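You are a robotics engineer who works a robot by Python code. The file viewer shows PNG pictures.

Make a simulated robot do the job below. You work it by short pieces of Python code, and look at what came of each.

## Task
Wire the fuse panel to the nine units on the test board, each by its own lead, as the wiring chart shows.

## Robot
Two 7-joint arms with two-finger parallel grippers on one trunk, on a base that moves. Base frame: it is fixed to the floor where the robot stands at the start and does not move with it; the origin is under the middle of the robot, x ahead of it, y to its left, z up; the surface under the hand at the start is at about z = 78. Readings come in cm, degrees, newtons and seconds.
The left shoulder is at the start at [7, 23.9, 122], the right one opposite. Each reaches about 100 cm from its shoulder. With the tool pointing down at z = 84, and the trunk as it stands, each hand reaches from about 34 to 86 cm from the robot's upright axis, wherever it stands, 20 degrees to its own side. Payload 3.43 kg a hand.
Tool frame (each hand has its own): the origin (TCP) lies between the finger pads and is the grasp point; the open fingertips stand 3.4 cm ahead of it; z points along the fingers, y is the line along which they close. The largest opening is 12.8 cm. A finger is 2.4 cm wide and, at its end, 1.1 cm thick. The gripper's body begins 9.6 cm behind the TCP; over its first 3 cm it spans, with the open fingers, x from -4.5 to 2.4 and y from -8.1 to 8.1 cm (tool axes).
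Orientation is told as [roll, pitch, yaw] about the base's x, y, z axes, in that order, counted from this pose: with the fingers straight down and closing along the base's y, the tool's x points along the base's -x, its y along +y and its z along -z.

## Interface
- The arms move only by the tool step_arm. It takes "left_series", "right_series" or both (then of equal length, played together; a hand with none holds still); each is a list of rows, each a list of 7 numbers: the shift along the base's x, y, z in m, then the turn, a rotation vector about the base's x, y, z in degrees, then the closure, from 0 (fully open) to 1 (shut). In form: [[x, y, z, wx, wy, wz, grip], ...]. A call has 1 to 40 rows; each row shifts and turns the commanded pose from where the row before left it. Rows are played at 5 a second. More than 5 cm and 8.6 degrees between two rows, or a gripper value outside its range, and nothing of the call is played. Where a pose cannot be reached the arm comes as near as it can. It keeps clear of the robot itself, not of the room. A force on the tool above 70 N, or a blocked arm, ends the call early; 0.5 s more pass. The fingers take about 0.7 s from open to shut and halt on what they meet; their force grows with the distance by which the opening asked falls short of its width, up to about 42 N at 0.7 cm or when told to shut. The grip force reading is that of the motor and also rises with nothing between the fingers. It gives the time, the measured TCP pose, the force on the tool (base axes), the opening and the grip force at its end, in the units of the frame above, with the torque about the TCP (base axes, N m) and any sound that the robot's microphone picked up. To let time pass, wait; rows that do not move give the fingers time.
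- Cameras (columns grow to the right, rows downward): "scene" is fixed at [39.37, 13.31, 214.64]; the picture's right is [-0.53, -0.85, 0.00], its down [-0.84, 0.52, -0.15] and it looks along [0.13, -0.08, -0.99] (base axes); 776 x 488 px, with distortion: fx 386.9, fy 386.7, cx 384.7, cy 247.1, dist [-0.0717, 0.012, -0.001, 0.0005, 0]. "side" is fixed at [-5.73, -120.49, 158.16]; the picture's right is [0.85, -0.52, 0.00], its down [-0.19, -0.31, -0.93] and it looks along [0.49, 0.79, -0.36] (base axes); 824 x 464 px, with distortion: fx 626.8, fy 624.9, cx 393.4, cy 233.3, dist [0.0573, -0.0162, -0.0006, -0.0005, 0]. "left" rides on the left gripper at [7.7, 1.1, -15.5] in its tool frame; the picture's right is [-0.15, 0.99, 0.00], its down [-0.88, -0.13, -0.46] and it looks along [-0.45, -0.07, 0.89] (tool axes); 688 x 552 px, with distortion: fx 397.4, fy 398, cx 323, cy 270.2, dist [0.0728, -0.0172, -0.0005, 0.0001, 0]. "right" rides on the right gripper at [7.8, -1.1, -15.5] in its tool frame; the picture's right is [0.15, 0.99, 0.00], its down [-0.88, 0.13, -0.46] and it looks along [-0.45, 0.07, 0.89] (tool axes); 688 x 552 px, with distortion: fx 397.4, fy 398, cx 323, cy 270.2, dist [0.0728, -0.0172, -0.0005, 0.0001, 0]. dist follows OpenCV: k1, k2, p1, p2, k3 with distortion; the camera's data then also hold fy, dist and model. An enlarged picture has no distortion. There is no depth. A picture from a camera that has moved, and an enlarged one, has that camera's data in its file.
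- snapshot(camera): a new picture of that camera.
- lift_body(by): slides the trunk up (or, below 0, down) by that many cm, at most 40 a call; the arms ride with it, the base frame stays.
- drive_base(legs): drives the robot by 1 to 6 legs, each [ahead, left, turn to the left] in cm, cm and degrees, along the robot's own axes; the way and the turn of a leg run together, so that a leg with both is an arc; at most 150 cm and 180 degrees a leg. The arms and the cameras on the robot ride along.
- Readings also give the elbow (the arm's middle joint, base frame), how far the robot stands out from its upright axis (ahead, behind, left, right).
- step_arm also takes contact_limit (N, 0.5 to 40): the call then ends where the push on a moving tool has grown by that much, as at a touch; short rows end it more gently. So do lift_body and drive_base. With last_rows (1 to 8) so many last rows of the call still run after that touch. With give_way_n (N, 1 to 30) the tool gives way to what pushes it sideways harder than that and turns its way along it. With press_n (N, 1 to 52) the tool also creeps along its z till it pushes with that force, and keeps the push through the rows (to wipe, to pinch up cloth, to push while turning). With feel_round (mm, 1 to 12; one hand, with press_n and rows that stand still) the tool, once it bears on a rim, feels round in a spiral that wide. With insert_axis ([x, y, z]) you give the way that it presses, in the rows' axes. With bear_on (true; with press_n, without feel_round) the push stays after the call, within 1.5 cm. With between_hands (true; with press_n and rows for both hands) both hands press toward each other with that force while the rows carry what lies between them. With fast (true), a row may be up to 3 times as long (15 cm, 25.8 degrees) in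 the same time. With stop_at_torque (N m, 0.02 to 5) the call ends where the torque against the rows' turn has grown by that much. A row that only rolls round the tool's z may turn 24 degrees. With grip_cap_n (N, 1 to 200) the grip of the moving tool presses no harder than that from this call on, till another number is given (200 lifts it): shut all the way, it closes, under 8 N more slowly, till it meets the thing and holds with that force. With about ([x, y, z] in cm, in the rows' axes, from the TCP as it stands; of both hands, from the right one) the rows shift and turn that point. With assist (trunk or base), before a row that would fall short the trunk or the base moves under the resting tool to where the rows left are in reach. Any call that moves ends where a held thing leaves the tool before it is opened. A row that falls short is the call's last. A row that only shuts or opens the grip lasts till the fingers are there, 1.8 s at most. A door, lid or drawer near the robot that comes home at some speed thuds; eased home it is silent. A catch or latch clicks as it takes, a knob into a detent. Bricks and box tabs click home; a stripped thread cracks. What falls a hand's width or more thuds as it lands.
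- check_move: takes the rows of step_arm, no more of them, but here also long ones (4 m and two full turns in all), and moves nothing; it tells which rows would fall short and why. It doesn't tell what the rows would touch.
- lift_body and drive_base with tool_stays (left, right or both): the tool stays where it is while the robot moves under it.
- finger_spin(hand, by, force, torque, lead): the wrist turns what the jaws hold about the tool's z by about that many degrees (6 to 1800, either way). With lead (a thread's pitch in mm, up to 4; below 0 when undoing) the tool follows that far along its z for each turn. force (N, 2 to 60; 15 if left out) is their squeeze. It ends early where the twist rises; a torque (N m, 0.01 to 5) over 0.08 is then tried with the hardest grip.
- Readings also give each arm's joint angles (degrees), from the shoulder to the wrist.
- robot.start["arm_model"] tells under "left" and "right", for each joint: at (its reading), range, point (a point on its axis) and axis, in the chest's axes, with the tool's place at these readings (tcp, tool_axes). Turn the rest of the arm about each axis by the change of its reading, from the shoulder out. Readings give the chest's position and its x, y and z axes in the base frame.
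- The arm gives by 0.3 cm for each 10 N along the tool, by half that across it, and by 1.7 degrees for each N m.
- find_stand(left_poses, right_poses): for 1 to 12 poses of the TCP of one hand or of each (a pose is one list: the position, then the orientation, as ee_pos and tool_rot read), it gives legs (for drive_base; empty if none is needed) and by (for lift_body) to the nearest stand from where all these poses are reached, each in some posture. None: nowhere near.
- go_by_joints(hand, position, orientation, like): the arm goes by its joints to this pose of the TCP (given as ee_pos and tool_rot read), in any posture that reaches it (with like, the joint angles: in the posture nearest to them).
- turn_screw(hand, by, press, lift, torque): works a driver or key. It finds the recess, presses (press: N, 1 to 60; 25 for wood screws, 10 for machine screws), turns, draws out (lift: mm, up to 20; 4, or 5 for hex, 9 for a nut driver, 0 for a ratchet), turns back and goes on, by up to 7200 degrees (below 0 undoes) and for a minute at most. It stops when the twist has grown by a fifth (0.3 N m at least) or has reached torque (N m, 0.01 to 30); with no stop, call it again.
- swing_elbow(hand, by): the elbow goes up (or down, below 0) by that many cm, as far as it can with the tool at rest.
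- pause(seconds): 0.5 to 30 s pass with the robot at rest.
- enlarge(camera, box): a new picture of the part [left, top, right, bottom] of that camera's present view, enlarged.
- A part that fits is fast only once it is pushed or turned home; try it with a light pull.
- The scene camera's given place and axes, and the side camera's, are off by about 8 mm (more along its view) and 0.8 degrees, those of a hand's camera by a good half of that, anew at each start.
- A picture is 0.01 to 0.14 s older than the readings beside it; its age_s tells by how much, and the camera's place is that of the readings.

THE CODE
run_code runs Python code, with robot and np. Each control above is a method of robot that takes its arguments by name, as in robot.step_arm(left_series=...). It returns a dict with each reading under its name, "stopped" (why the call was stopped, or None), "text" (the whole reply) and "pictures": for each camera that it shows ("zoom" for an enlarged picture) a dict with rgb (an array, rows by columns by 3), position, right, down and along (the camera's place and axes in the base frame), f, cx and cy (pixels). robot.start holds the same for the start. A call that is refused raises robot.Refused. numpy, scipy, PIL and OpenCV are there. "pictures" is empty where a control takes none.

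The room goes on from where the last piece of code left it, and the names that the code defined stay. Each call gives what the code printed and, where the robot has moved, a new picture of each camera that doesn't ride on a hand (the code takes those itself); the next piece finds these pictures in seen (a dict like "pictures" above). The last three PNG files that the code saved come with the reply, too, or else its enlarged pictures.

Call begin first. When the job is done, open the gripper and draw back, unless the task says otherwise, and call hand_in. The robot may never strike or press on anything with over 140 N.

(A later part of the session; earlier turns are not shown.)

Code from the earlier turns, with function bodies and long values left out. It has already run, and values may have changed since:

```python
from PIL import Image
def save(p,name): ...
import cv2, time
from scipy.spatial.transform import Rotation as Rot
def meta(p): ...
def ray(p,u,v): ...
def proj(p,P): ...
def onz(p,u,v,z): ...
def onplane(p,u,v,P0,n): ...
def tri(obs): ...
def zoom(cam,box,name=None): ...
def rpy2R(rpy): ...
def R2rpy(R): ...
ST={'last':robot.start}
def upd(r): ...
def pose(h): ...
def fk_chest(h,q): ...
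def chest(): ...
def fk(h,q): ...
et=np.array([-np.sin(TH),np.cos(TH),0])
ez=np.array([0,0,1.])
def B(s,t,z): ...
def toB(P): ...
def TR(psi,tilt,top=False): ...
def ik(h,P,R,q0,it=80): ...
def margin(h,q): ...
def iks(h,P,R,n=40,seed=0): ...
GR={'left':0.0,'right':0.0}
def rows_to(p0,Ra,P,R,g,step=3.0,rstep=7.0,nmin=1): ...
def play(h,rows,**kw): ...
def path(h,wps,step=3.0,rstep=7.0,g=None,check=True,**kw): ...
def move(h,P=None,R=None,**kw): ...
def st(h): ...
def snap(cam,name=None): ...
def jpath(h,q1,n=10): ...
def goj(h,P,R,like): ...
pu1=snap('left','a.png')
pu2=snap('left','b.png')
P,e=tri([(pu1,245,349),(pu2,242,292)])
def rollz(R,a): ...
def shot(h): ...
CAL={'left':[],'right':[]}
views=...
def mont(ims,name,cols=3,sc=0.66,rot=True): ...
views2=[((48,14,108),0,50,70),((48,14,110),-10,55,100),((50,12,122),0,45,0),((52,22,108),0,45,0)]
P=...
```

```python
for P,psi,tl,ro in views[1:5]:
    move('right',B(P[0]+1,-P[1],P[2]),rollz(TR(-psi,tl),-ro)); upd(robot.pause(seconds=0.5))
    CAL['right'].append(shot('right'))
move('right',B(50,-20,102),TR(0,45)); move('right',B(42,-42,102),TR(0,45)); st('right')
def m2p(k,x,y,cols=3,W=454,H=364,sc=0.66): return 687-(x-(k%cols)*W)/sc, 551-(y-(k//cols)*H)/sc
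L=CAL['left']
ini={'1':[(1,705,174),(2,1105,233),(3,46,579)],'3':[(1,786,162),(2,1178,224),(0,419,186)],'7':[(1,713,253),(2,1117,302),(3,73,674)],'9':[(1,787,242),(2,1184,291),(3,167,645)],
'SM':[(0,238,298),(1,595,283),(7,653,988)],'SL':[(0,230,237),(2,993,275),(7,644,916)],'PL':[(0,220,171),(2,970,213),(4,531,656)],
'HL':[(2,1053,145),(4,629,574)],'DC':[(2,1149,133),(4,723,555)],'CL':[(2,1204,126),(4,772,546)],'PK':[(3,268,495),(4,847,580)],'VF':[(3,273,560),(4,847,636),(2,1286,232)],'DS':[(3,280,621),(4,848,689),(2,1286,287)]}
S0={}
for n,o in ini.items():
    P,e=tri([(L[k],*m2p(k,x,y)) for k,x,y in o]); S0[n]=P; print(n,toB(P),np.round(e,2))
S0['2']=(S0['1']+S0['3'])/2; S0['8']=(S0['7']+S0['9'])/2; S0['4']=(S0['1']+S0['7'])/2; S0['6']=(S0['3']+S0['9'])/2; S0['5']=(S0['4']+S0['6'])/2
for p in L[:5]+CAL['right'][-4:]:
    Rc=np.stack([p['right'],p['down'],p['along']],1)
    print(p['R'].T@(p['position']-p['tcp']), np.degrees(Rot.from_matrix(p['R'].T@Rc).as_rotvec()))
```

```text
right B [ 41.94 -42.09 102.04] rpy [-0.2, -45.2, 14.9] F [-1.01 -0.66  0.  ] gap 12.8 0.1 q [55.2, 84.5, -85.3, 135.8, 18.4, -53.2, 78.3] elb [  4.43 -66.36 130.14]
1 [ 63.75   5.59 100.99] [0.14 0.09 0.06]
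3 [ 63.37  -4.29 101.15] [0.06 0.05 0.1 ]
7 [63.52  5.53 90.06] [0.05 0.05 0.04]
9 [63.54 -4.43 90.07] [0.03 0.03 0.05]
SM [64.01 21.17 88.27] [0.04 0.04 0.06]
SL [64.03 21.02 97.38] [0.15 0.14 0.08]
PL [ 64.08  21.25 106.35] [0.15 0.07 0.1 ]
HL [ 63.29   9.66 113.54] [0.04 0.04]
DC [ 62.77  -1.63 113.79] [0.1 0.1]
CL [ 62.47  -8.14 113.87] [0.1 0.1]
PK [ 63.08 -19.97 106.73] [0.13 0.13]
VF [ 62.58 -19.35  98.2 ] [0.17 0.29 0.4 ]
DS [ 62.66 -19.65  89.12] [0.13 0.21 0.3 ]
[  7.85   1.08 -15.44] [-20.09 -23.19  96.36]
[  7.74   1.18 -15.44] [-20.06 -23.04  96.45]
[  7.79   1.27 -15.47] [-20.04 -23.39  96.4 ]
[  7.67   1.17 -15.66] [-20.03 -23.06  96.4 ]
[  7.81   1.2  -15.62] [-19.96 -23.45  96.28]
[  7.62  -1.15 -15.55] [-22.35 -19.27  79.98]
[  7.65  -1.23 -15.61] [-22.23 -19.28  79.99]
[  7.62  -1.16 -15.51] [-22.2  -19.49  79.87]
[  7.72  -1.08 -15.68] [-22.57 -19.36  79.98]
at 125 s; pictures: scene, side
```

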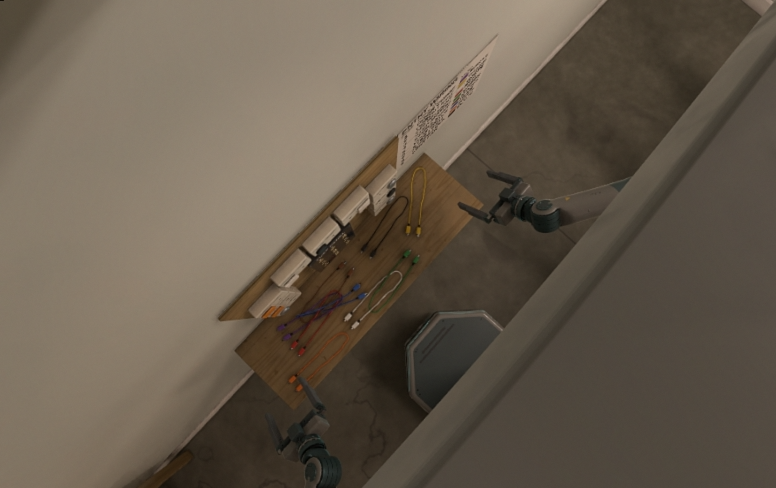

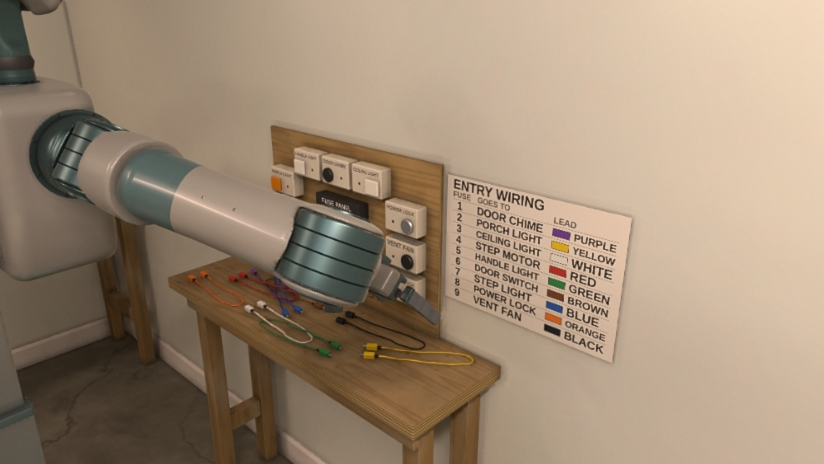

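```python
from scipy.optimize import least_squares
from scipy import ndimage as ndi
def projN(p,P):
    P=np.asarray(P,float)-np.asarray(p['position'])
    z=P@np.asarray(p['along']); x=P@np.asarray(p['right'])/z; y=P@np.asarray(p['down'])/z
    fx=p['f']; fy=p.get('fy',fx)
    if 'dist' in p and p['dist'] is not None:
        k1,k2,p1,p2,k3=p['dist']; r2=np.minimum(x*x+y*y,2.5); s=1+k1*r2+k2*r2*r2+k3*r2**3
        x,y=x*s+2*p1*x*y+p2*(r2+2*x*x), y*s+p1*(r2+2*y*y)+2*p2*x*y
    return np.stack([p['cx']+fx*x,p['cy']+fy*y],-1)
def rect(p,O,ax,ay,hx,hy,res):
    xs=np.arange(-hx,hx+1e-6,res); ys=np.arange(-hy,hy+1e-6,res)
    G=np.asarray(O)+xs[None,:,None]*ax+ys[:,None,None]*ay
    uv=projN(p,G).astype(np.float32)
    return cv2.remap(np.asarray(p['rgb']),uv[...,0],uv[...,1],cv2.INTER_CUBIC,borderValue=0),xs,ys
def find_hole(p,P,panel,search=0.9):
    res=0.04
    uv=proj(p,P)
    if not(8<uv[0]<p['rgb'].shape[1]-8 and 8<uv[1]<p['rgb'].shape[0]-8): return None
    im,xs,ys=rect(p,P,-et,-ez,search+0.6,search+0.6,res)
    g=im[...,:2].astype(np.float32).mean(2)
    k=np.arange(-0.6,0.601,res); rr=np.hypot(*np.meshgrid(k,k))
    T=ndi.gaussian_filter((rr>0.27).astype(np.float32),1.5)
    m=cv2.matchTemplate(g,T,cv2.TM_CCOEFF_NORMED)
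    j,i=np.unravel_index(m.argmax(),m.shape)
    if m[j,i]<0.75 or j in(0,m.shape[0]-1) or i in (0,m.shape[1]-1): return None
    di=0.5*(m[j,i-1]-m[j,i+1])/(m[j,i-1]-2*m[j,i]+m[j,i+1]); dj=0.5*(m[j-1,i]-m[j+1,i])/(m[j-1,i]-2*m[j,i]+m[j+1,i])
    Q=P-et*(-search+(i+di)*res)-ez*(-search+(j+dj)*res)
    return proj(p,Q),float(m[j,i]),Q
CORR={'left':np.zeros(6),'right':np.zeros(6)}
def corr(p,c):
    Rc=np.stack([p['right'],p['down'],p['along']],1)
    U,_,V=np.linalg.svd(Rc); Rc=U@V
    q=dict(p); q['position']=np.asarray(p['position'])+Rc@c[:3]; Rn=Rc@Rot.from_rotvec(np.radians(c[3:])).as_matrix()
    q['right'],q['down'],q['along']=Rn.T; return q
names=list(S0); S=dict(S0)
for rnd in range(2):
    obs=[]
    for h in CAL:
        for k,p in enumerate(CAL[h]):
            pc=corr(p,CORR[h])
            for n in names:
                f=find_hole(pc,S[n],n.isdigit(),1.2 if rnd==0 else 0.4)
                if f: obs.append((h,k,names.index(n),f[0]))
    def res(x):
        cc={'left':x[:6],'right':x[6:12]}; X=x[12:].reshape(-1,3)
        pcs={(h,k):corr(p,cc[h]) for h in CAL for k,p in enumerate(CAL[h])}
        pr_={key:projN(v,X) for key,v in pcs.items()}
        return np.r_[np.concatenate([pr_[(h,k)][n]-uv for h,k,n,uv in obs]),x[:12]*0.3]
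    x0=np.r_[CORR['left'],CORR['right'],np.concatenate([S[n] for n in names])]
    sol=least_squares(res,x0,loss='soft_l1',f_scale=0.5)
    CORR={'left':sol.x[:6],'right':sol.x[6:12]}; S={n:sol.x[12+3*i:15+3*i] for i,n in enumerate(names)}
    rr=sol.fun[:-12].reshape(-1,2); print(len(obs),'rms',np.sqrt((rr**2).mean()),'med',np.median(np.abs(rr)),CORR)
for i,n in enumerate(names): print(n,toB(S[n]),sum(o[2]==i for o in obs))
```

```text
326 rms 1.0545704600091732 med 0.5640618115221514 {'left': array([ 0.46,  0.07, -0.39, -0.49,  0.34,  0.47]), 'right': array([ 0.07, -0.15, -0.87, -0.3 ,  0.18,  0.16])}
329 rms 0.925739695759075 med 0.562462919510665 {'left': array([ 0.47,  0.08, -0.39, -0.47,  0.33,  0.46]), 'right': array([ 0.1 , -0.14, -0.89, -0.29,  0.14,  0.15])}
1 [ 63.48   6.19 101.59] 19
3 [ 63.35  -3.78 101.58] 25
7 [63.5   6.22 90.57] 24
9 [63.38 -3.78 90.58] 26
SM [63.62 21.81 89.1 ] 16
SL [63.58 21.81 98.11] 14
PL [ 63.67  21.83 107.07] 9
HL [ 63.59  10.26 114.03] 6
DC [ 63.32  -1.2  114.1 ] 10
CL [ 63.21  -7.89 114.11] 8
PK [ 63.22 -19.42 107.09] 10
VF [ 63.23 -19.39  98.06] 17
DS [ 63.17 -19.4   89.11] 18
2 [ 63.4    1.22 101.57] 26
8 [63.42  1.22 90.59] 27
4 [63.5   6.2  96.07] 23
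6 [63.37 -3.78 96.08] 24
5 [63.42  1.22 96.09] 27
at 125 s; pictures: none, as the robot has not moved
```

```python
from scipy.sparse import lil_matrix
keys=[(h,k) for h in CAL for k in range(len(CAL[h]))]
# nominal hand-eye
HE={}
for h in CAL:
    ts=[];rs=[]
    for p in CAL[h]:
        Rc=np.stack([p['right'],p['down'],p['along']],1); ts.append(p['R'].T@(p['position']-p['tcp'])); rs.append(p['R'].T@Rc)
    rm=Rot.from_matrix(rs).mean(); HE[h]=(np.mean(ts,0),rm.as_matrix())
    print(h,HE[h][0],np.std(ts,0),np.degrees((Rot.from_matrix(rs)*rm.inv()).as_rotvec()).std(0))
def cam_from_tool(p,P,R,h):
    q=dict(p); q['position']=P+R@HE[h][0]; q['right'],q['down'],q['along']=(R@HE[h][1]).T; return q
def tool_from_cam(p,h):
    Rc=Rot.from_matrix(np.stack([p['right'],p['down'],p['along']],1)).as_matrix(); R=Rc@HE[h][1].T
    return np.asarray(p['position'])-R@HE[h][0],R
nS=len(names)
def res2(x):
    cc={'left':x[:6],'right':x[6:12]}; X=x[12:12+3*nS].reshape(-1,3); D=x[12+3*nS:].reshape(-1,6)
    pr_={key:projN(corr(corr(CAL[key[0]][key[1]],cc[key[0]]),D[i]),X) for i,key in enumerate(keys)}
    return np.r_[np.concatenate([pr_[(h,k)][n]-uv for h,k,n,uv in obs])/0.25,x[:12]/0.5,(D/np.array([.06]*3+[.12]*3)).ravel()]
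x0=np.r_[sol.x,np.zeros(6*len(keys))]
sol2=least_squares(res2,x0,loss='soft_l1',f_scale=2,max_nfev=15)
rr=sol2.fun[:2*len(obs)]*0.25; print('rms',np.sqrt((rr**2).mean()),np.median(np.abs(rr)))
D=sol2.x[12+3*nS:].reshape(-1,6); print('D std',D.std(0)); print(sol2.x[:12])
cov=np.linalg.inv(sol2.jac.T@sol2.jac); print(np.sqrt(np.diag(cov))[:15])
for i,n in enumerate(names): print(n,toB(sol2.x[12+3*i:15+3*i]))
# does the TCP reading explain the view noise?
dd=[]
for i,(h,k) in enumerate(keys):
    p=CAL[h][k]; q=cam_from_tool(p,p['tcp'],p['R'],h); Rc=np.stack([p['right'],p['down'],p['along']],1); Rq=np.stack([q['right'],q['down'],q['along']],1)
    dd.append(np.r_[Rc.T@(q['position']-p['position']),np.degrees(Rot.from_matrix(Rc.T@Rq).as_rotvec())])
dd=np.array(dd); print([round(np.corrcoef(dd[:,j],D[:,j])[0,1],2) for j in range(6)], dd.std(0))
```

```text
left [  7.78   1.15 -15.56] [0.07 0.08 0.09] [0.1  0.07 0.03]
right [  7.69  -1.16 -15.57] [0.07 0.08 0.07] [0.11 0.09 0.07]
rms 0.04677114976646919 0.02752100765125931
D std [0.05 0.04 0.04 0.05 0.06 0.04]
[ 0.51  0.17 -0.4  -0.35  0.27  0.45  0.14 -0.09 -0.92 -0.23  0.04  0.16]
[0.04 0.06 0.1  0.06 0.06 0.07 0.04 0.06 0.1  0.06 0.05 0.06 0.07 0.04 0.07]
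1 [ 63.49   6.21 101.58]
3 [ 63.38  -3.79 101.58]
7 [63.5   6.21 90.57]
9 [63.38 -3.79 90.56]
SM [63.68 21.83 89.07]
SL [63.68 21.83 98.08]
PL [ 63.68  21.83 107.09]
HL [ 63.53  10.31 114.1 ]
DC [ 63.38  -1.2  114.1 ]
CL [ 63.31  -7.9  114.1 ]
PK [ 63.19 -19.4  107.08]
VF [ 63.2  -19.4   98.07]
DS [ 63.2  -19.41  89.06]
2 [ 63.43   1.21 101.58]
8 [63.44  1.21 90.57]
4 [63.5   6.21 96.07]
6 [63.38 -3.79 96.07]
5 [63.44  1.21 96.07]
[np.float64(0.54), np.float64(0.61), np.float64(0.81), np.float64(0.52), np.float64(0.49), np.float64(0.64)] [0.08 0.06 0.08 0.09 0.1  0.06]
at 125 s; pictures: none, as the robot has not moved
```

```python
CORR={'left':sol2.x[:6],'right':sol2.x[6:12]}; S={n:sol2.x[12+3*i:15+3*i].copy() for i,n in enumerate(names)}
TH=np.radians(15-0.667)
es=np.array([np.cos(TH),np.sin(TH),0]); et=np.array([-np.sin(TH),np.cos(TH),0]); BM=np.stack([es,et,ez],1)
for n in names: print(n,toB(S[n]),end='; ')
SF=np.mean([toB(S[n])[0] for n in names]); print(SF)
def avgpose(P1,R1,P2,R2): return (P1+P2)/2, Rot.from_matrix([R1,R2]).mean().as_matrix()
def fix(p,h):
    P2,R2=tool_from_cam(p,h); P1,R1=pose(h)
    if np.linalg.norm(P1-P2)<0.6: P,R=avgpose(P1,R1,P2,R2)
    else: P,R=P2,R2
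    q=corr(cam_from_tool(p,P,R,h),CORR[h]); q['tcp']=P; q['R']=R; q['h']=h; q['gap']=ST['last'][h+'_finger_gap']; return q
def cam(h,name=None):
    p=fix(snap(h),h)
    if name: Image.fromarray(np.asarray(p['rgb'])[::-1,::-1]).save(name)
    return p
def zoomat(h,P,half=60,name=None,p=None):
    if p is None: p=cam(h) if h in CAL else snap(h)
    u,v=proj(p,P); H,W=p['rgb'].shape[:2]; hv=half*H/W
    u=np.clip(u,half,W-half); v=np.clip(v,hv,H-hv)
    z=zoom(h,[u-half,v-hv,u+half,v+hv])
    if h in CAL: z=fix(z,h)
    if name: save(z,name)
    return z
def draw(p,polys,col=(0,255,0),im=None):
    if im is None: im=np.ascontiguousarray(p['rgb']).copy()
    for poly in polys:
        uv=projN(p,np.array(poly))
        if len(uv)==1: cv2.drawMarker(im,tuple(int(round(a)) for a in uv[0]),col,cv2.MARKER_CROSS,9,1)
        else: cv2.polylines(im,[np.round(uv*16).astype(np.int32)],False,col,1,cv2.LINE_AA,4)
    return im
def finger_polys(P,R,gap):
    out=[]
    for sg in (1,-1):
        y0=sg*gap/2; y1=sg*(gap/2+1.1)
        out.append([P+R@np.array(v) for v in [(1.2,y0,-3),(1.2,y0,3.4),(-1.2,y0,3.4),(-1.2,y0,-3)]])
        out.append([P+R@np.array(v) for v in [(1.2,y0,3.4),(1.2,y1,3.4),(1.2,y1,0)]])
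    return out
ims=[]
for h in ('left','right'):
    for sg in (1,-1):
        P,R=pose(h); z=zoomat(h,P+R@np.array([0,6.4*sg,2.5]),60); ims.append(draw(z,finger_polys(z['tcp'],z['R'],z['gap'])))
mont(ims,'a.png',cols=2,sc=0.9)
```

```text
1 [ 63.41   6.95 101.58]; 3 [ 63.42  -3.06 101.58]; 7 [63.42  6.95 90.57]; 9 [63.42 -3.06 90.56]; SM [63.42 22.57 89.07]; SL [63.42 22.57 98.08]; PL [ 63.42  22.57 107.09]; HL [ 63.4   11.05 114.1 ]; DC [ 63.39  -0.46 114.1 ]; CL [ 63.4   -7.16 114.1 ]; PK [ 63.41 -18.66 107.08]; VF [ 63.42 -18.67  98.07]; DS [ 63.43 -18.67  89.06]; 2 [ 63.41   1.95 101.58]; 8 [63.42  1.95 90.57]; 4 [63.42  6.95 96.07]; 6 [63.42 -3.06 96.07]; 5 [63.42  1.95 96.07]; 63.41689061507402
at 125 s; pictures: a.png
```

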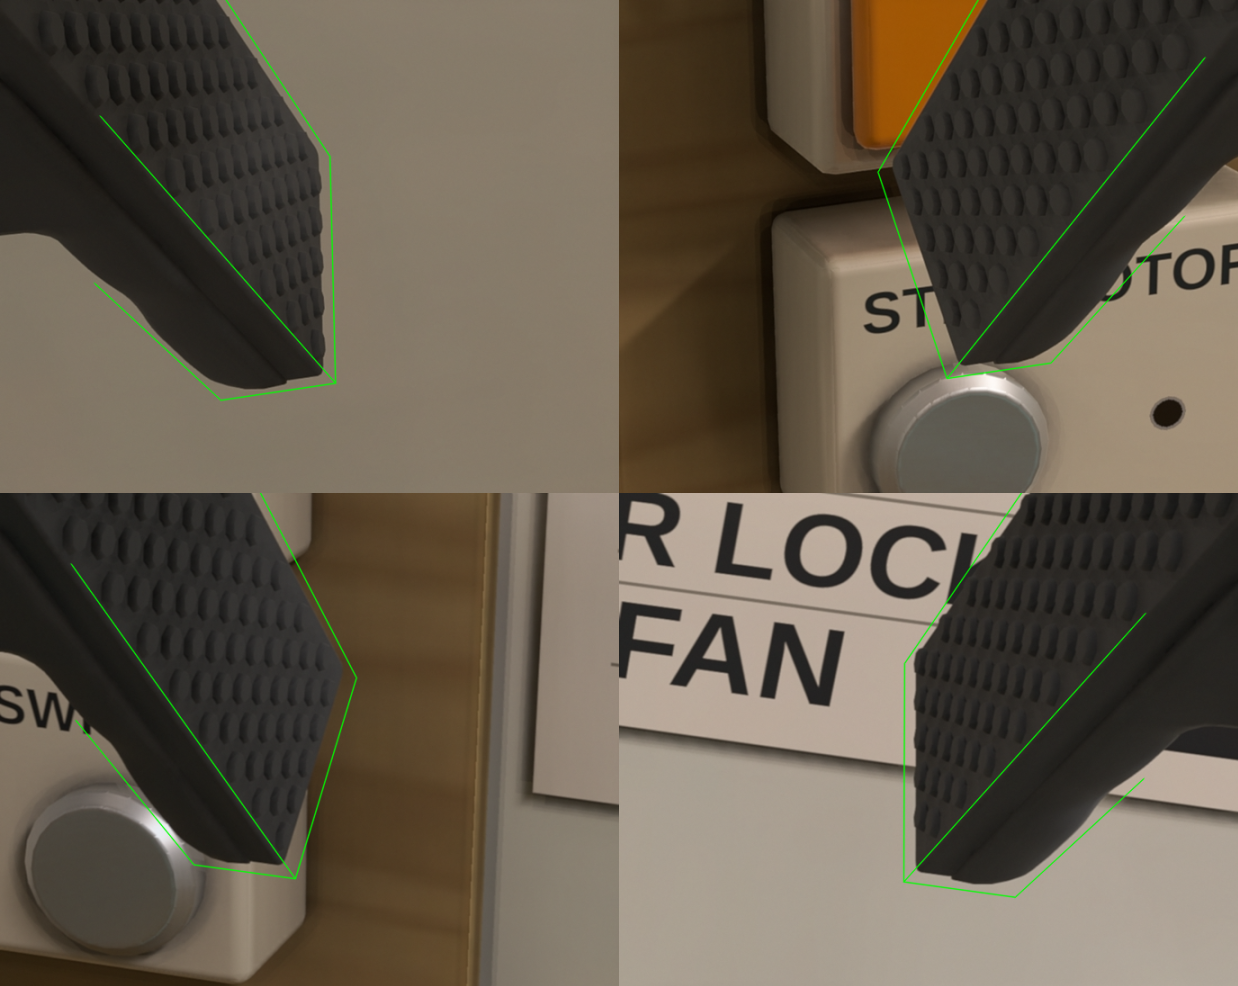

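```python
print(robot.check_move(left_series=rows_to(*pose('left'),B(47,20,95),TR(0,0),0)))
print(robot.check_move(left_series=rows_to(*pose('left'),B(40,24,120),TR(0,50),0)))
```

```text
{'stopped': None, 'text': 'every row is in reach', 'every row is in reach': '', 'pictures': {}}
{'stopped': None, 'text': 'left hand would fall short: row 3, 4, 5, 6, 7, 8, 9 (row 3: joint 4 at its end (1 is at the shoulder); short by 2.0 cm and 1.0 degrees; the last pose is in reach with the trunk moved by -20.0 cm; with assist the robot looks for a place from which the rows are in reach)', 'left hand would fall short': 'row 3, 4, 5, 6, 7, 8, 9 (row 3: joint 4 at its end (1 is at the shoulder); short by 2.0 cm and 1.0 degrees; the last pose is in reach with the trunk moved by -20.0 cm; with assist the robot looks for a place from which the rows are in reach)', 'pictures': {}}
at 125 s; pictures: scene, side
```

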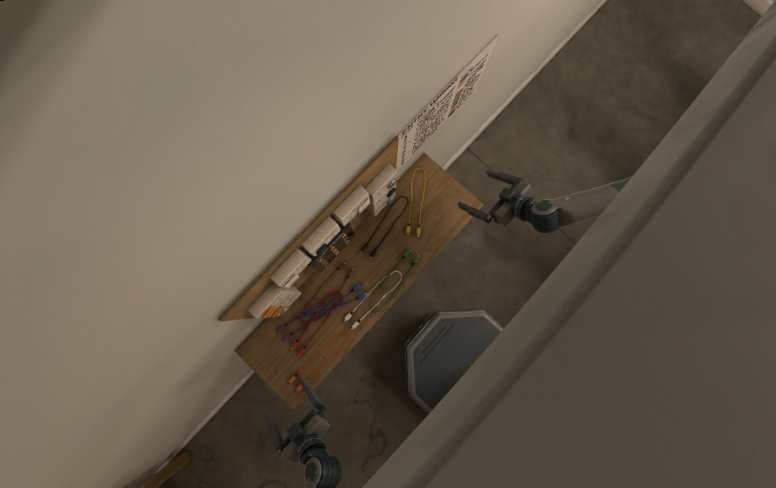

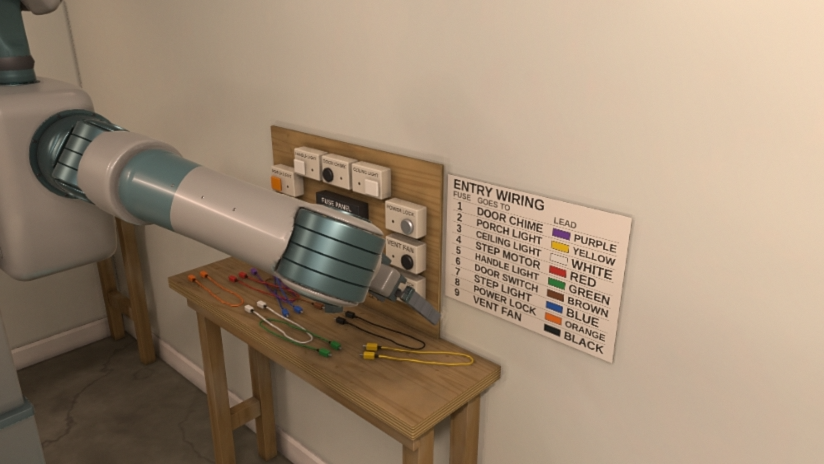

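```python
class Bad(Exception): pass
def path(h,wps,step=3.0,rstep=7.0,g=None,check=True,hold=0,**kw):
    if g is not None: GR[h]=g
    p,Ra=pose(h); rows=[]
    for P,R in wps:
        if P is None: P=p
        if R is None: R=Ra
        rows+=rows_to(p,Ra,P,R,GR[h],step,rstep); p,Ra=np.asarray(P,float),R
    if check:
        c=robot.check_move(**{h+'_series':rows[:40]})
        if 'every row is in reach' not in c['text']: raise Bad(c['text'])
    rows+=[[0,0,0,0,0,0,float(GR[h])]]*hold
    r=play(h,rows,**kw)
    pm,Rm=pose(h); e=np.linalg.norm(pm-p); ea=np.degrees(Rot.from_matrix(Rm@Ra.T).magnitude())
    if check and (e>0.7 or ea>2): print('OFF',h,round(e,2),round(ea,1),[l for l in r['text'].split('\n') if 'short' in l])
    return r
def ortho(p,z=78.3,s0=38,s1=68,t0=-50,t1=52,res=0.08,grid=True):
    im,xs,ys=rect(p,B((s0+s1)/2,(t0+t1)/2,z),-et,-es,(t1-t0)/2,(s1-s0)/2,res)
    im=im.copy()
    if grid:
        stp=5 if res>0.025 else 1
        for t in range(int(np.ceil(t0/stp)*stp),int(t1)+1,stp):
            x=int(round((t1-t)/res)); cv2.line(im,(x,0),(x,6),(255,255,0),1); cv2.putText(im,str(t),(x-8,18),0,0.38,(255,255,0),1,cv2.LINE_AA)
            for s in range(int(np.ceil(s0/stp)*stp),int(s1)+1,stp):
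                y=int(round((s1-s)/res)); cv2.circle(im,(x,y),1,(0,255,255),-1)
        for s in range(int(np.ceil(s0/stp)*stp),int(s1)+1,stp):
            y=int(round((s1-s)/res)); cv2.putText(im,str(s),(0,y+4),0,0.38,(255,255,0),1,cv2.LINE_AA)
    return im
move('left',B(50,22,98),TR(0,0),hold=2); st('left'); v1=cam('left','a.png')
move('left',B(52,10,90),TR(0,0),hold=2); st('left'); v2=cam('left')
za=zoomat('left',B(51,8,78.6),57); 
move('left',B(52,10,88),TR(-70,45),hold=2); st('left'); v3=cam('left')
zb=zoomat('left',B(51,8,78.6),57)
mont([za['rgb'],zb['rgb']],'b.png',sc=1)
Image.fromarray(ortho(v1,t0=-10,t1=52,res=0.05)).save('c.png')
```

```text
left B [50.16 22.08 98.05] rpy [0.1, -0.1, 14.3] F [0.49 1.11 0.  ] gap 12.82 0.0 q [75.1, 40.8, -87.7, 102.7, 77.1, -85.2, 61.3] elb [ 31.06  49.93 125.55]
left B [51.82  9.81 89.84] rpy [0.2, -0.1, 14.3] F [-0.8  -0.72  1.6 ] gap 12.82 0.2 q [69.5, 24.3, -90.5, 89.9, 70.9, -81.2, 66.4] elb [ 35.35  38.79 119.95]
left B [52.16 10.13 88.25] rpy [0.0, -45.0, -55.9] F [ 0.53  0.07 -0.6 ] gap 12.82 0.1 q [63.7, 42.2, -97.0, 96.0, 85.7, -25.1, -25.6] elb [ 27.78  50.77 118.64]
at 134 s; pictures: scene, side, a.png, b.png, c.png
```

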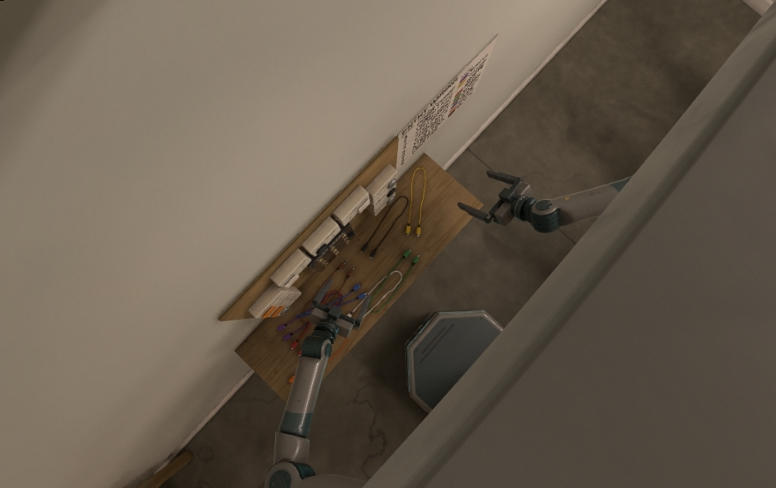

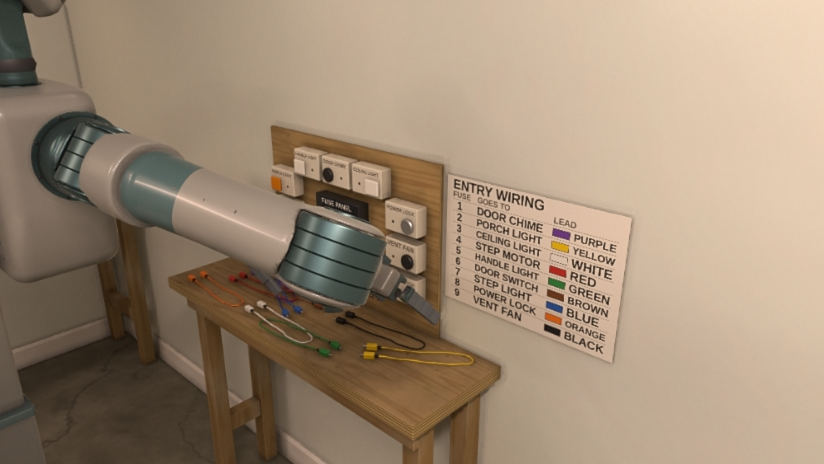

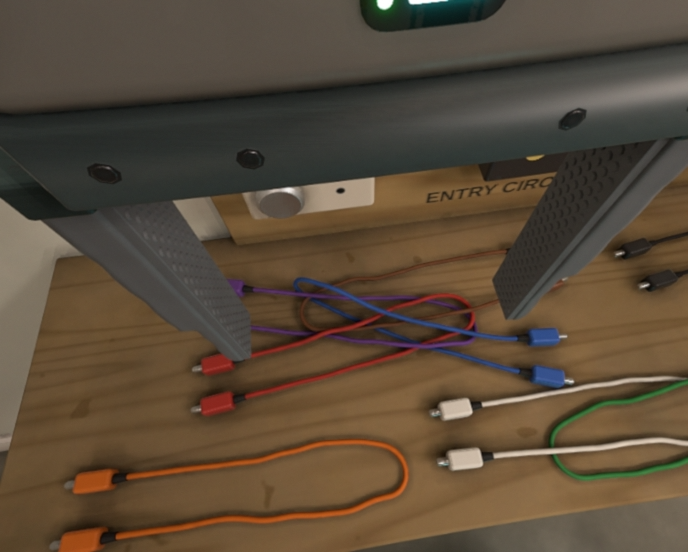

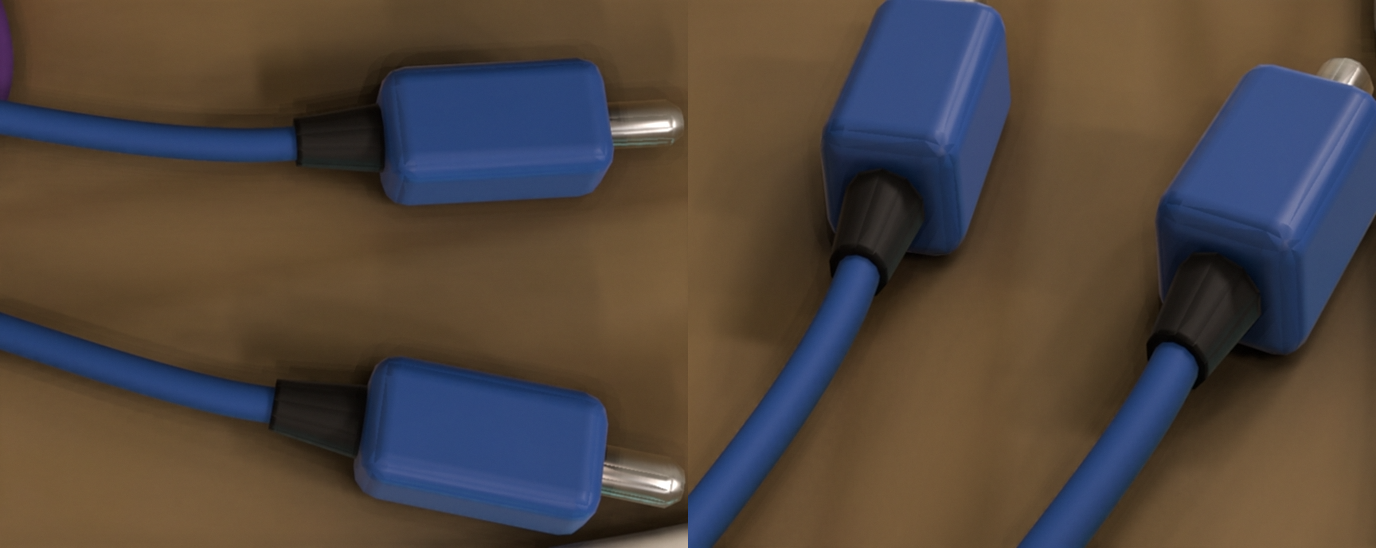

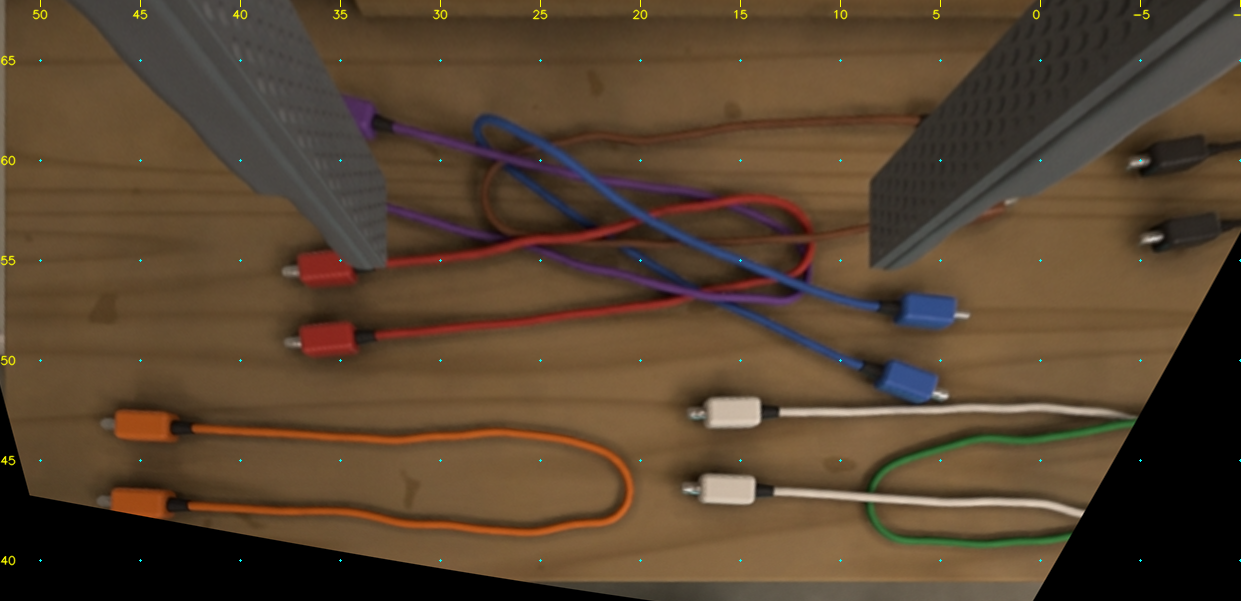

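```python
def ncc(a,b):
    a=a-ndi.gaussian_filter(a,8); b=b-ndi.gaussian_filter(b,8); return (a*b).sum()/np.sqrt((a*a).sum()*(b*b).sum())
for c in [(44.8,10,1.0),(62.5,15.3,1.0)]:
    best=[]
    for z in np.arange(77,79,0.05):
        a=rect(v1,B(c[0],c[1],z),et,es,1.3,0.8,0.03)[0].astype(float).mean(2); b=rect(v2,B(c[0],c[1],z),et,es,1.3,0.8,0.03)[0].astype(float).mean(2)
        best.append((round(ncc(a,b),3),round(z,2)))
    print(max(best))
fa=lambda x,y:(za,687-x,za['rgb'].shape[0]-1-y)
fb=lambda x,y:(zb,687-(x-688),zb['rgb'].shape[0]-1-y)
for nm,a,b in [('relief end 1',(297,143),(858,270)),('relief end2',(273,404),(1175,358)),('pin tip2',(688,483),(1350,72))]:
    P,e=tri([fa(*a),fb(*b)]); print(nm,toB(P),e)
ims=[]
for z in (78.7,79.3):
    ims.append(ortho(za,z=z,s0=47,s1=54,t0=2.5,t1=10,res=0.0125))
mont(ims,'a.png',sc=1,rot=False)
```

```text
(np.float64(0.833), np.float64(77.85))
(np.float64(0.831), np.float64(77.6))
relief end 1 [52.53  8.23 78.7 ] [0.007774488104943614, 0.007774488104939828]
relief end2 [49.6   9.06 78.72] [0.021075488518237966, 0.021075488518225098]
pin tip2 [48.07  4.73 78.66] [0.027806289720972693, 0.027806289720951866]
at 134 s; pictures: a.png
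```

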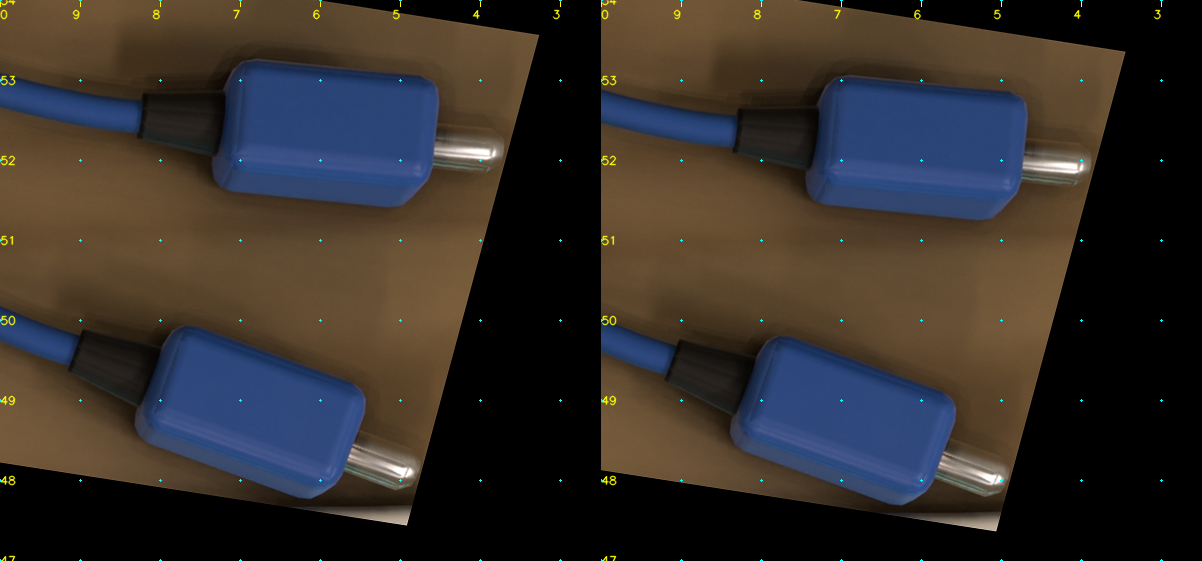

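```python
from scipy.optimize import minimize
ZT=78.0
_sp=np.array([[np.cos(a)*np.cos(b),np.sin(a)*np.cos(b),np.sin(b)] for a in np.linspace(0,np.pi/2,4) for b in np.linspace(0,np.pi/2,4)])
def body_pts(Lh=1.3,Wh=0.7,r=0.22):
    return np.concatenate([(np.array([Lh-r,Wh-r,Wh-r])+r*_sp)*np.array([a,b,c]) for a in(1,-1) for b in(1,-1) for c in(1,-1)])
def cyl_pts(x0,r0,x1,r1):
    a=np.linspace(0,2*np.pi,16,endpoint=False)
    return np.r_[np.c_[np.full(16,x0),r0*np.cos(a),r0*np.sin(a)],np.c_[np.full(16,x1),r1*np.cos(a),r1*np.sin(a)]]
def hull2(p,pts):
    uv=projN(p,pts).astype(np.float32); return cv2.convexHull(uv)[:,0,:].astype(float)
def plugR(psi,pitch=0,roll=0): return BM@Rot.from_euler('ZYX',[psi,-pitch,roll],degrees=True).as_matrix()
def feat(p):
    a=cv2.GaussianBlur(np.asarray(p['rgb']).astype(np.float32),(0,0),1.0)+6; s=a.sum(2,keepdims=True)
    return np.concatenate([a/s*6,np.log(s)*0.7],2).astype(np.float32)
def edge_score(F,hl,d,n=120):
    q=np.r_[hl,hl[:1]]; seg=np.linalg.norm(np.diff(q,axis=0),axis=1); cs=np.r_[0,np.cumsum(seg)]
    u=(np.arange(n)+.5)/n*cs[-1]; i=np.searchsorted(cs,u)-1; tg=(q[i+1]-q[i])/(seg[i,None]+1e-9)
    x=q[i]+tg*(u-cs[i])[:,None]; nr=np.c_[tg[:,1],-tg[:,0]]
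    def samp(y): return np.stack([ndi.map_coordinates(F[...,c],[y[:,1],y[:,0]],order=1,mode='nearest') for c in range(4)],1)
    df=np.linalg.norm(samp(x+nr*d)-samp(x-nr*d),axis=1)
    return np.mean(np.tanh(df/0.6))
def fit_generic(ps,mk,x0,scales,dims=(1.3,0.7),coarse=True):
    Fs=[feat(p) for p in ps]; bp=body_pts(*dims); x=np.array(x0,float); scales=np.array(scales,float)
    C,_=mk(x); ppc=[p['f']/((C-p['position'])@p['along']) for p in ps]
    for dcm in ((0.3,0.15,0.06,0.03) if coarse else (0.08,0.03)):
        Fb=[cv2.GaussianBlur(F,(0,0),max(0.5,dcm*k*0.6)) for F,k in zip(Fs,ppc)]
        def cost(y):
            C,R=mk(y*scales); return -np.mean([edge_score(F,hull2(p,C+bp@R.T),max(1.2,dcm*k)) for p,F,k in zip(ps,Fb,ppc)])
        y=x/scales; o=minimize(cost,y,method='Nelder-Mead',options=dict(initial_simplex=np.r_[y[None],y+np.eye(len(y))*dcm*1.2],xatol=0.004,fatol=1e-4,maxfev=400))
        x=o.x*scales
    return x,-o.fun
def plug_polys(p,C,R,dims=(1.3,0.7),im=None,col=(0,255,0)):
    if im is None: im=np.ascontiguousarray(p['rgb']).copy()
    for pts in (body_pts(*dims),cyl_pts(dims[0],.25,dims[0]+1.0,.25),cyl_pts(-dims[0],.38,-dims[0]-1.0,.27)):
        cv2.polylines(im,[np.round(hull2(p,C+pts@R.T)*16).astype(np.int32)],True,col,1,cv2.LINE_AA,4)
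    return im
def fit_table(ps,s,t,psi,dims=(1.3,0.7)):
    mk=lambda x:(B(x[0],x[1],ZT+dims[1]),plugR(x[2]))
    x,sc=fit_generic(ps,mk,[s,t,psi],[1,1,40],dims)
    return x,sc,[plug_polys(p,*mk(x),dims) for p in ps]
t0=time.time()
x,sc_,ims=fit_table([za,zb],52.6,6.1,-90); print(x,sc_,time.time()-t0)
x2,sc_,ims2=fit_table([za,zb],48.6,7,-100); print(x2,sc_)
for dims in [(1.25,.7),(1.3,.65),(1.3,.675),(1.3,.7),(1.35,.7),(1.3,.725)]:
    xx,s_=fit_generic([za,zb],lambda x:(B(*x[:3]),plugR(x[3])),[x2[0],x2[1],78.7,x2[2]],[1,1,1,40],dims,False); print(dims,xx,s_)
mont(ims+ims2,'a.png',cols=2,sc=0.8)
```

```text
[ 52.3    5.96 -95.26] 0.7590259313583374 0.7029173374176025
[  48.81    6.9  -109.01] 0.7246979475021362
(1.25, 0.7) [  48.81    6.88   78.67 -109.66] 0.7791579961776733
(1.3, 0.65) [  48.82    6.9    78.72 -109.76] 0.693356990814209
(1.3, 0.675) [  48.81    6.89   78.69 -109.64] 0.8172609210014343
(1.3, 0.7) [  48.83    6.88   78.63 -109.35] 0.7549203634262085
(1.35, 0.7) [  48.85    6.94   78.64 -109.87] 0.6749347448348999
(1.3, 0.725) [  48.78    6.91   78.63 -109.01] 0.5991177558898926
at 134 s; pictures: a.png
```

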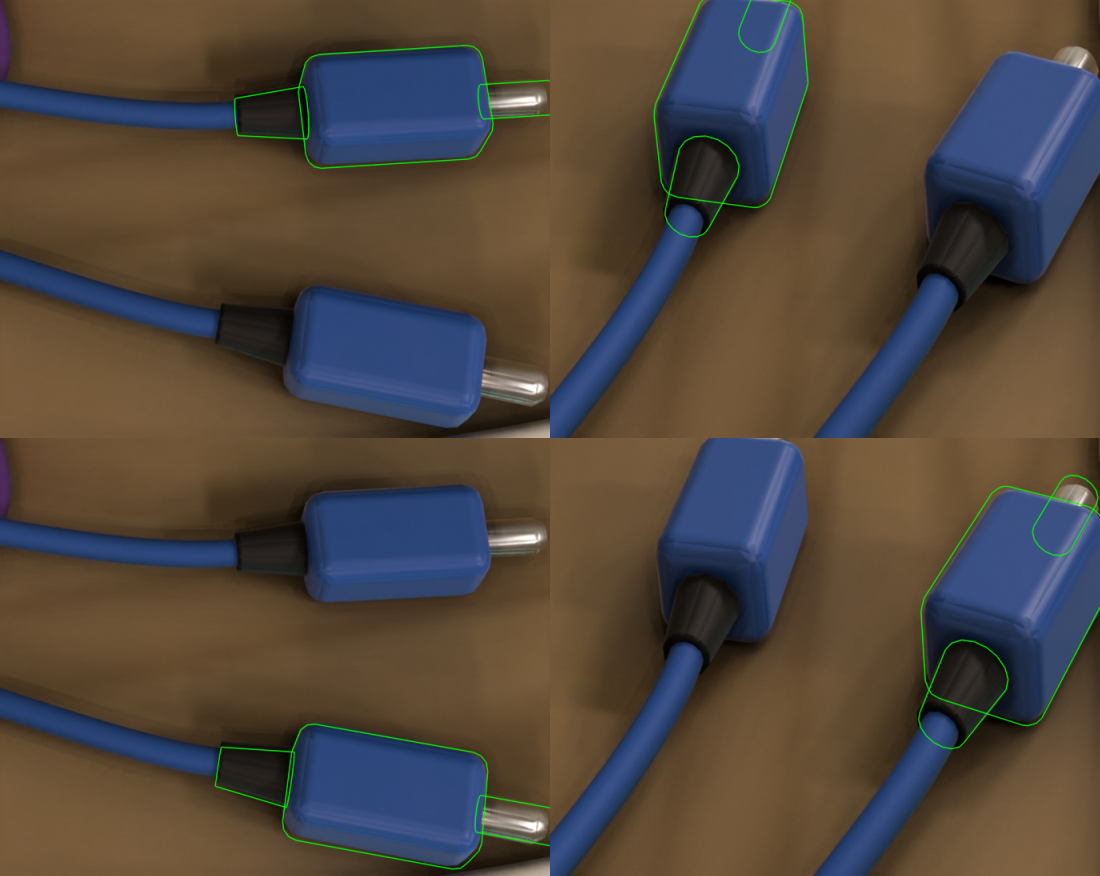

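```python
DIM=(1.28,0.675)
def gg(gap): return float(np.clip(1-gap/12.8,0,1))
def dvec(psi): a=np.radians(psi); return np.cos(a)*es+np.sin(a)*et
def grasp_pose(s,t,psi,tilt=45,clear=0.2,dims=DIM,front=0.4):
    R=TR(psi,tilt); d=dvec(psi)
    if tilt>5: off=dims[0]-front-2.4*np.cos(np.radians(tilt))
    else: off=-1.2
    Cl=B(s,t,ZT+clear)+off*d
    return Cl-3.4*R[:,2]-1.2*R[:,0],R
def grip(h,gap,n=2,**kw):
    GR[h]=gg(gap); return upd(robot.step_arm(**{h+'_series':[[0,0,0,0,0,0,GR[h]]]*n},**kw))
def est(h):
    p=cam(h); return p['tcp'],p['R']
def fine(h,P,R,step=1.0,hold=2,frm=None,**kw):
    p,Ra=est(h) if frm is None else frm
    return play(h,rows_to(p,Ra,P,R,GR[h],step,4)+[[0,0,0,0,0,0,GR[h]]]*hold,**kw)
def look_plug(h,s,t,psi,dims=DIM,half=60):
    z=zoomat(h,B(s,t,ZT+.7),half); x,sc,ims=fit_table([z],s,t,psi,dims); print('plug',x,round(sc,2)); return x,ims[0],z
P,R=grasp_pose(52.3,5.96,-95.3)
move('left',P+4*ez,R,g=gg(3.0),hold=2); st('left')
x,im,z=look_plug('left',52.3,5.96,-95.3)
p=cam('left'); mont([p['rgb'],im],'a.png',sc=1)
```

```text
left B [52.42  8.32 85.45] rpy [-0.5, -44.8, -80.7] F [-0.36  0.61  0.  ] gap 3.0 0.1 q [58.7, 33.3, -86.7, 76.4, 113.4, -48.5, -74.7] elb [ 30.05  45.17 114.91]
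plug [ 52.26   5.87 -96.41] 0.87
at 135 s; pictures: scene, side, a.png
```

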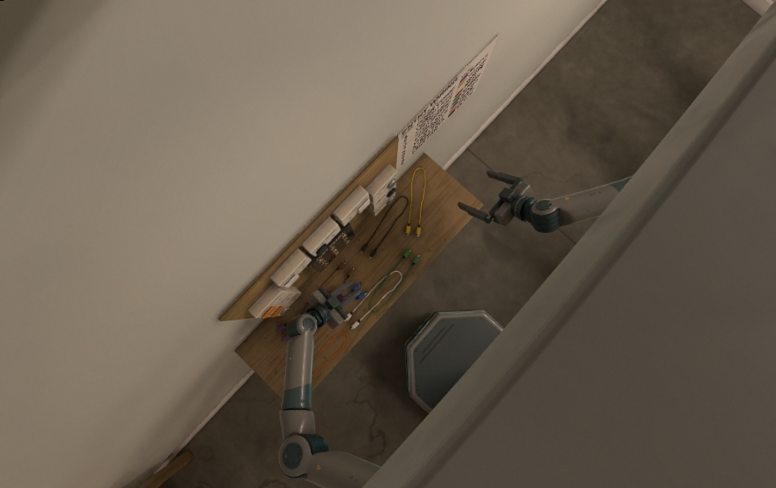

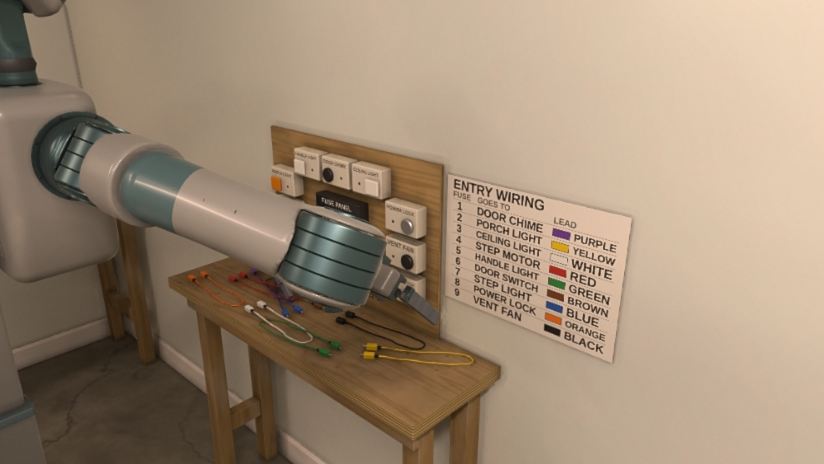

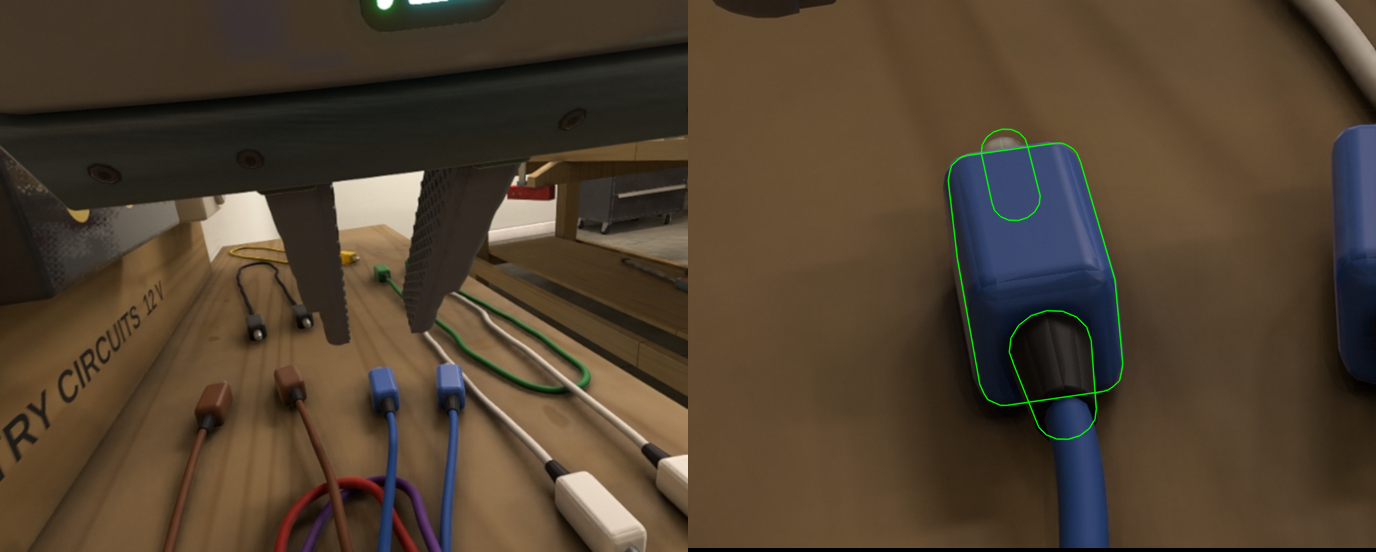

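```python
P,R=grasp_pose(52.28,5.92,-96)
grip('left',2.4)
fine('left',P+1.8*ez,R)
r=fine('left',P,R,step=0.6,contact_limit=6); st('left'); print(toB(est('left')[0]-P))
z0=zoomat('left',B(52.28,5.92,78.9),60)
r=grip('left',0,4); st('left')
z1=zoomat('left',B(52.28,5.92,78.9),60)
mont([z0['rgb'],z1['rgb']],'a.png',sc=0.9)
```

```text
left B [52.5   8.4  81.45] rpy [0.2, -44.8, -81.8] F [ 0.46  0.19 -0.2 ] gap 2.41 0.0 q [55.9, 30.8, -86.6, 70.3, 114.9, -48.3, -81.0] elb [ 29.58  43.3  112.83]
[-0.01  0.13 -0.  ]
left B [52.54  8.39 81.45] rpy [0.1, -44.5, -81.8] F [0.9  0.29 0.5 ] gap 1.28 41.6 q [56.0, 30.7, -86.6, 70.2, 114.9, -48.4, -81.0] elb [ 29.58  43.3  112.83]
at 139 s; pictures: scene, side, a.png
```

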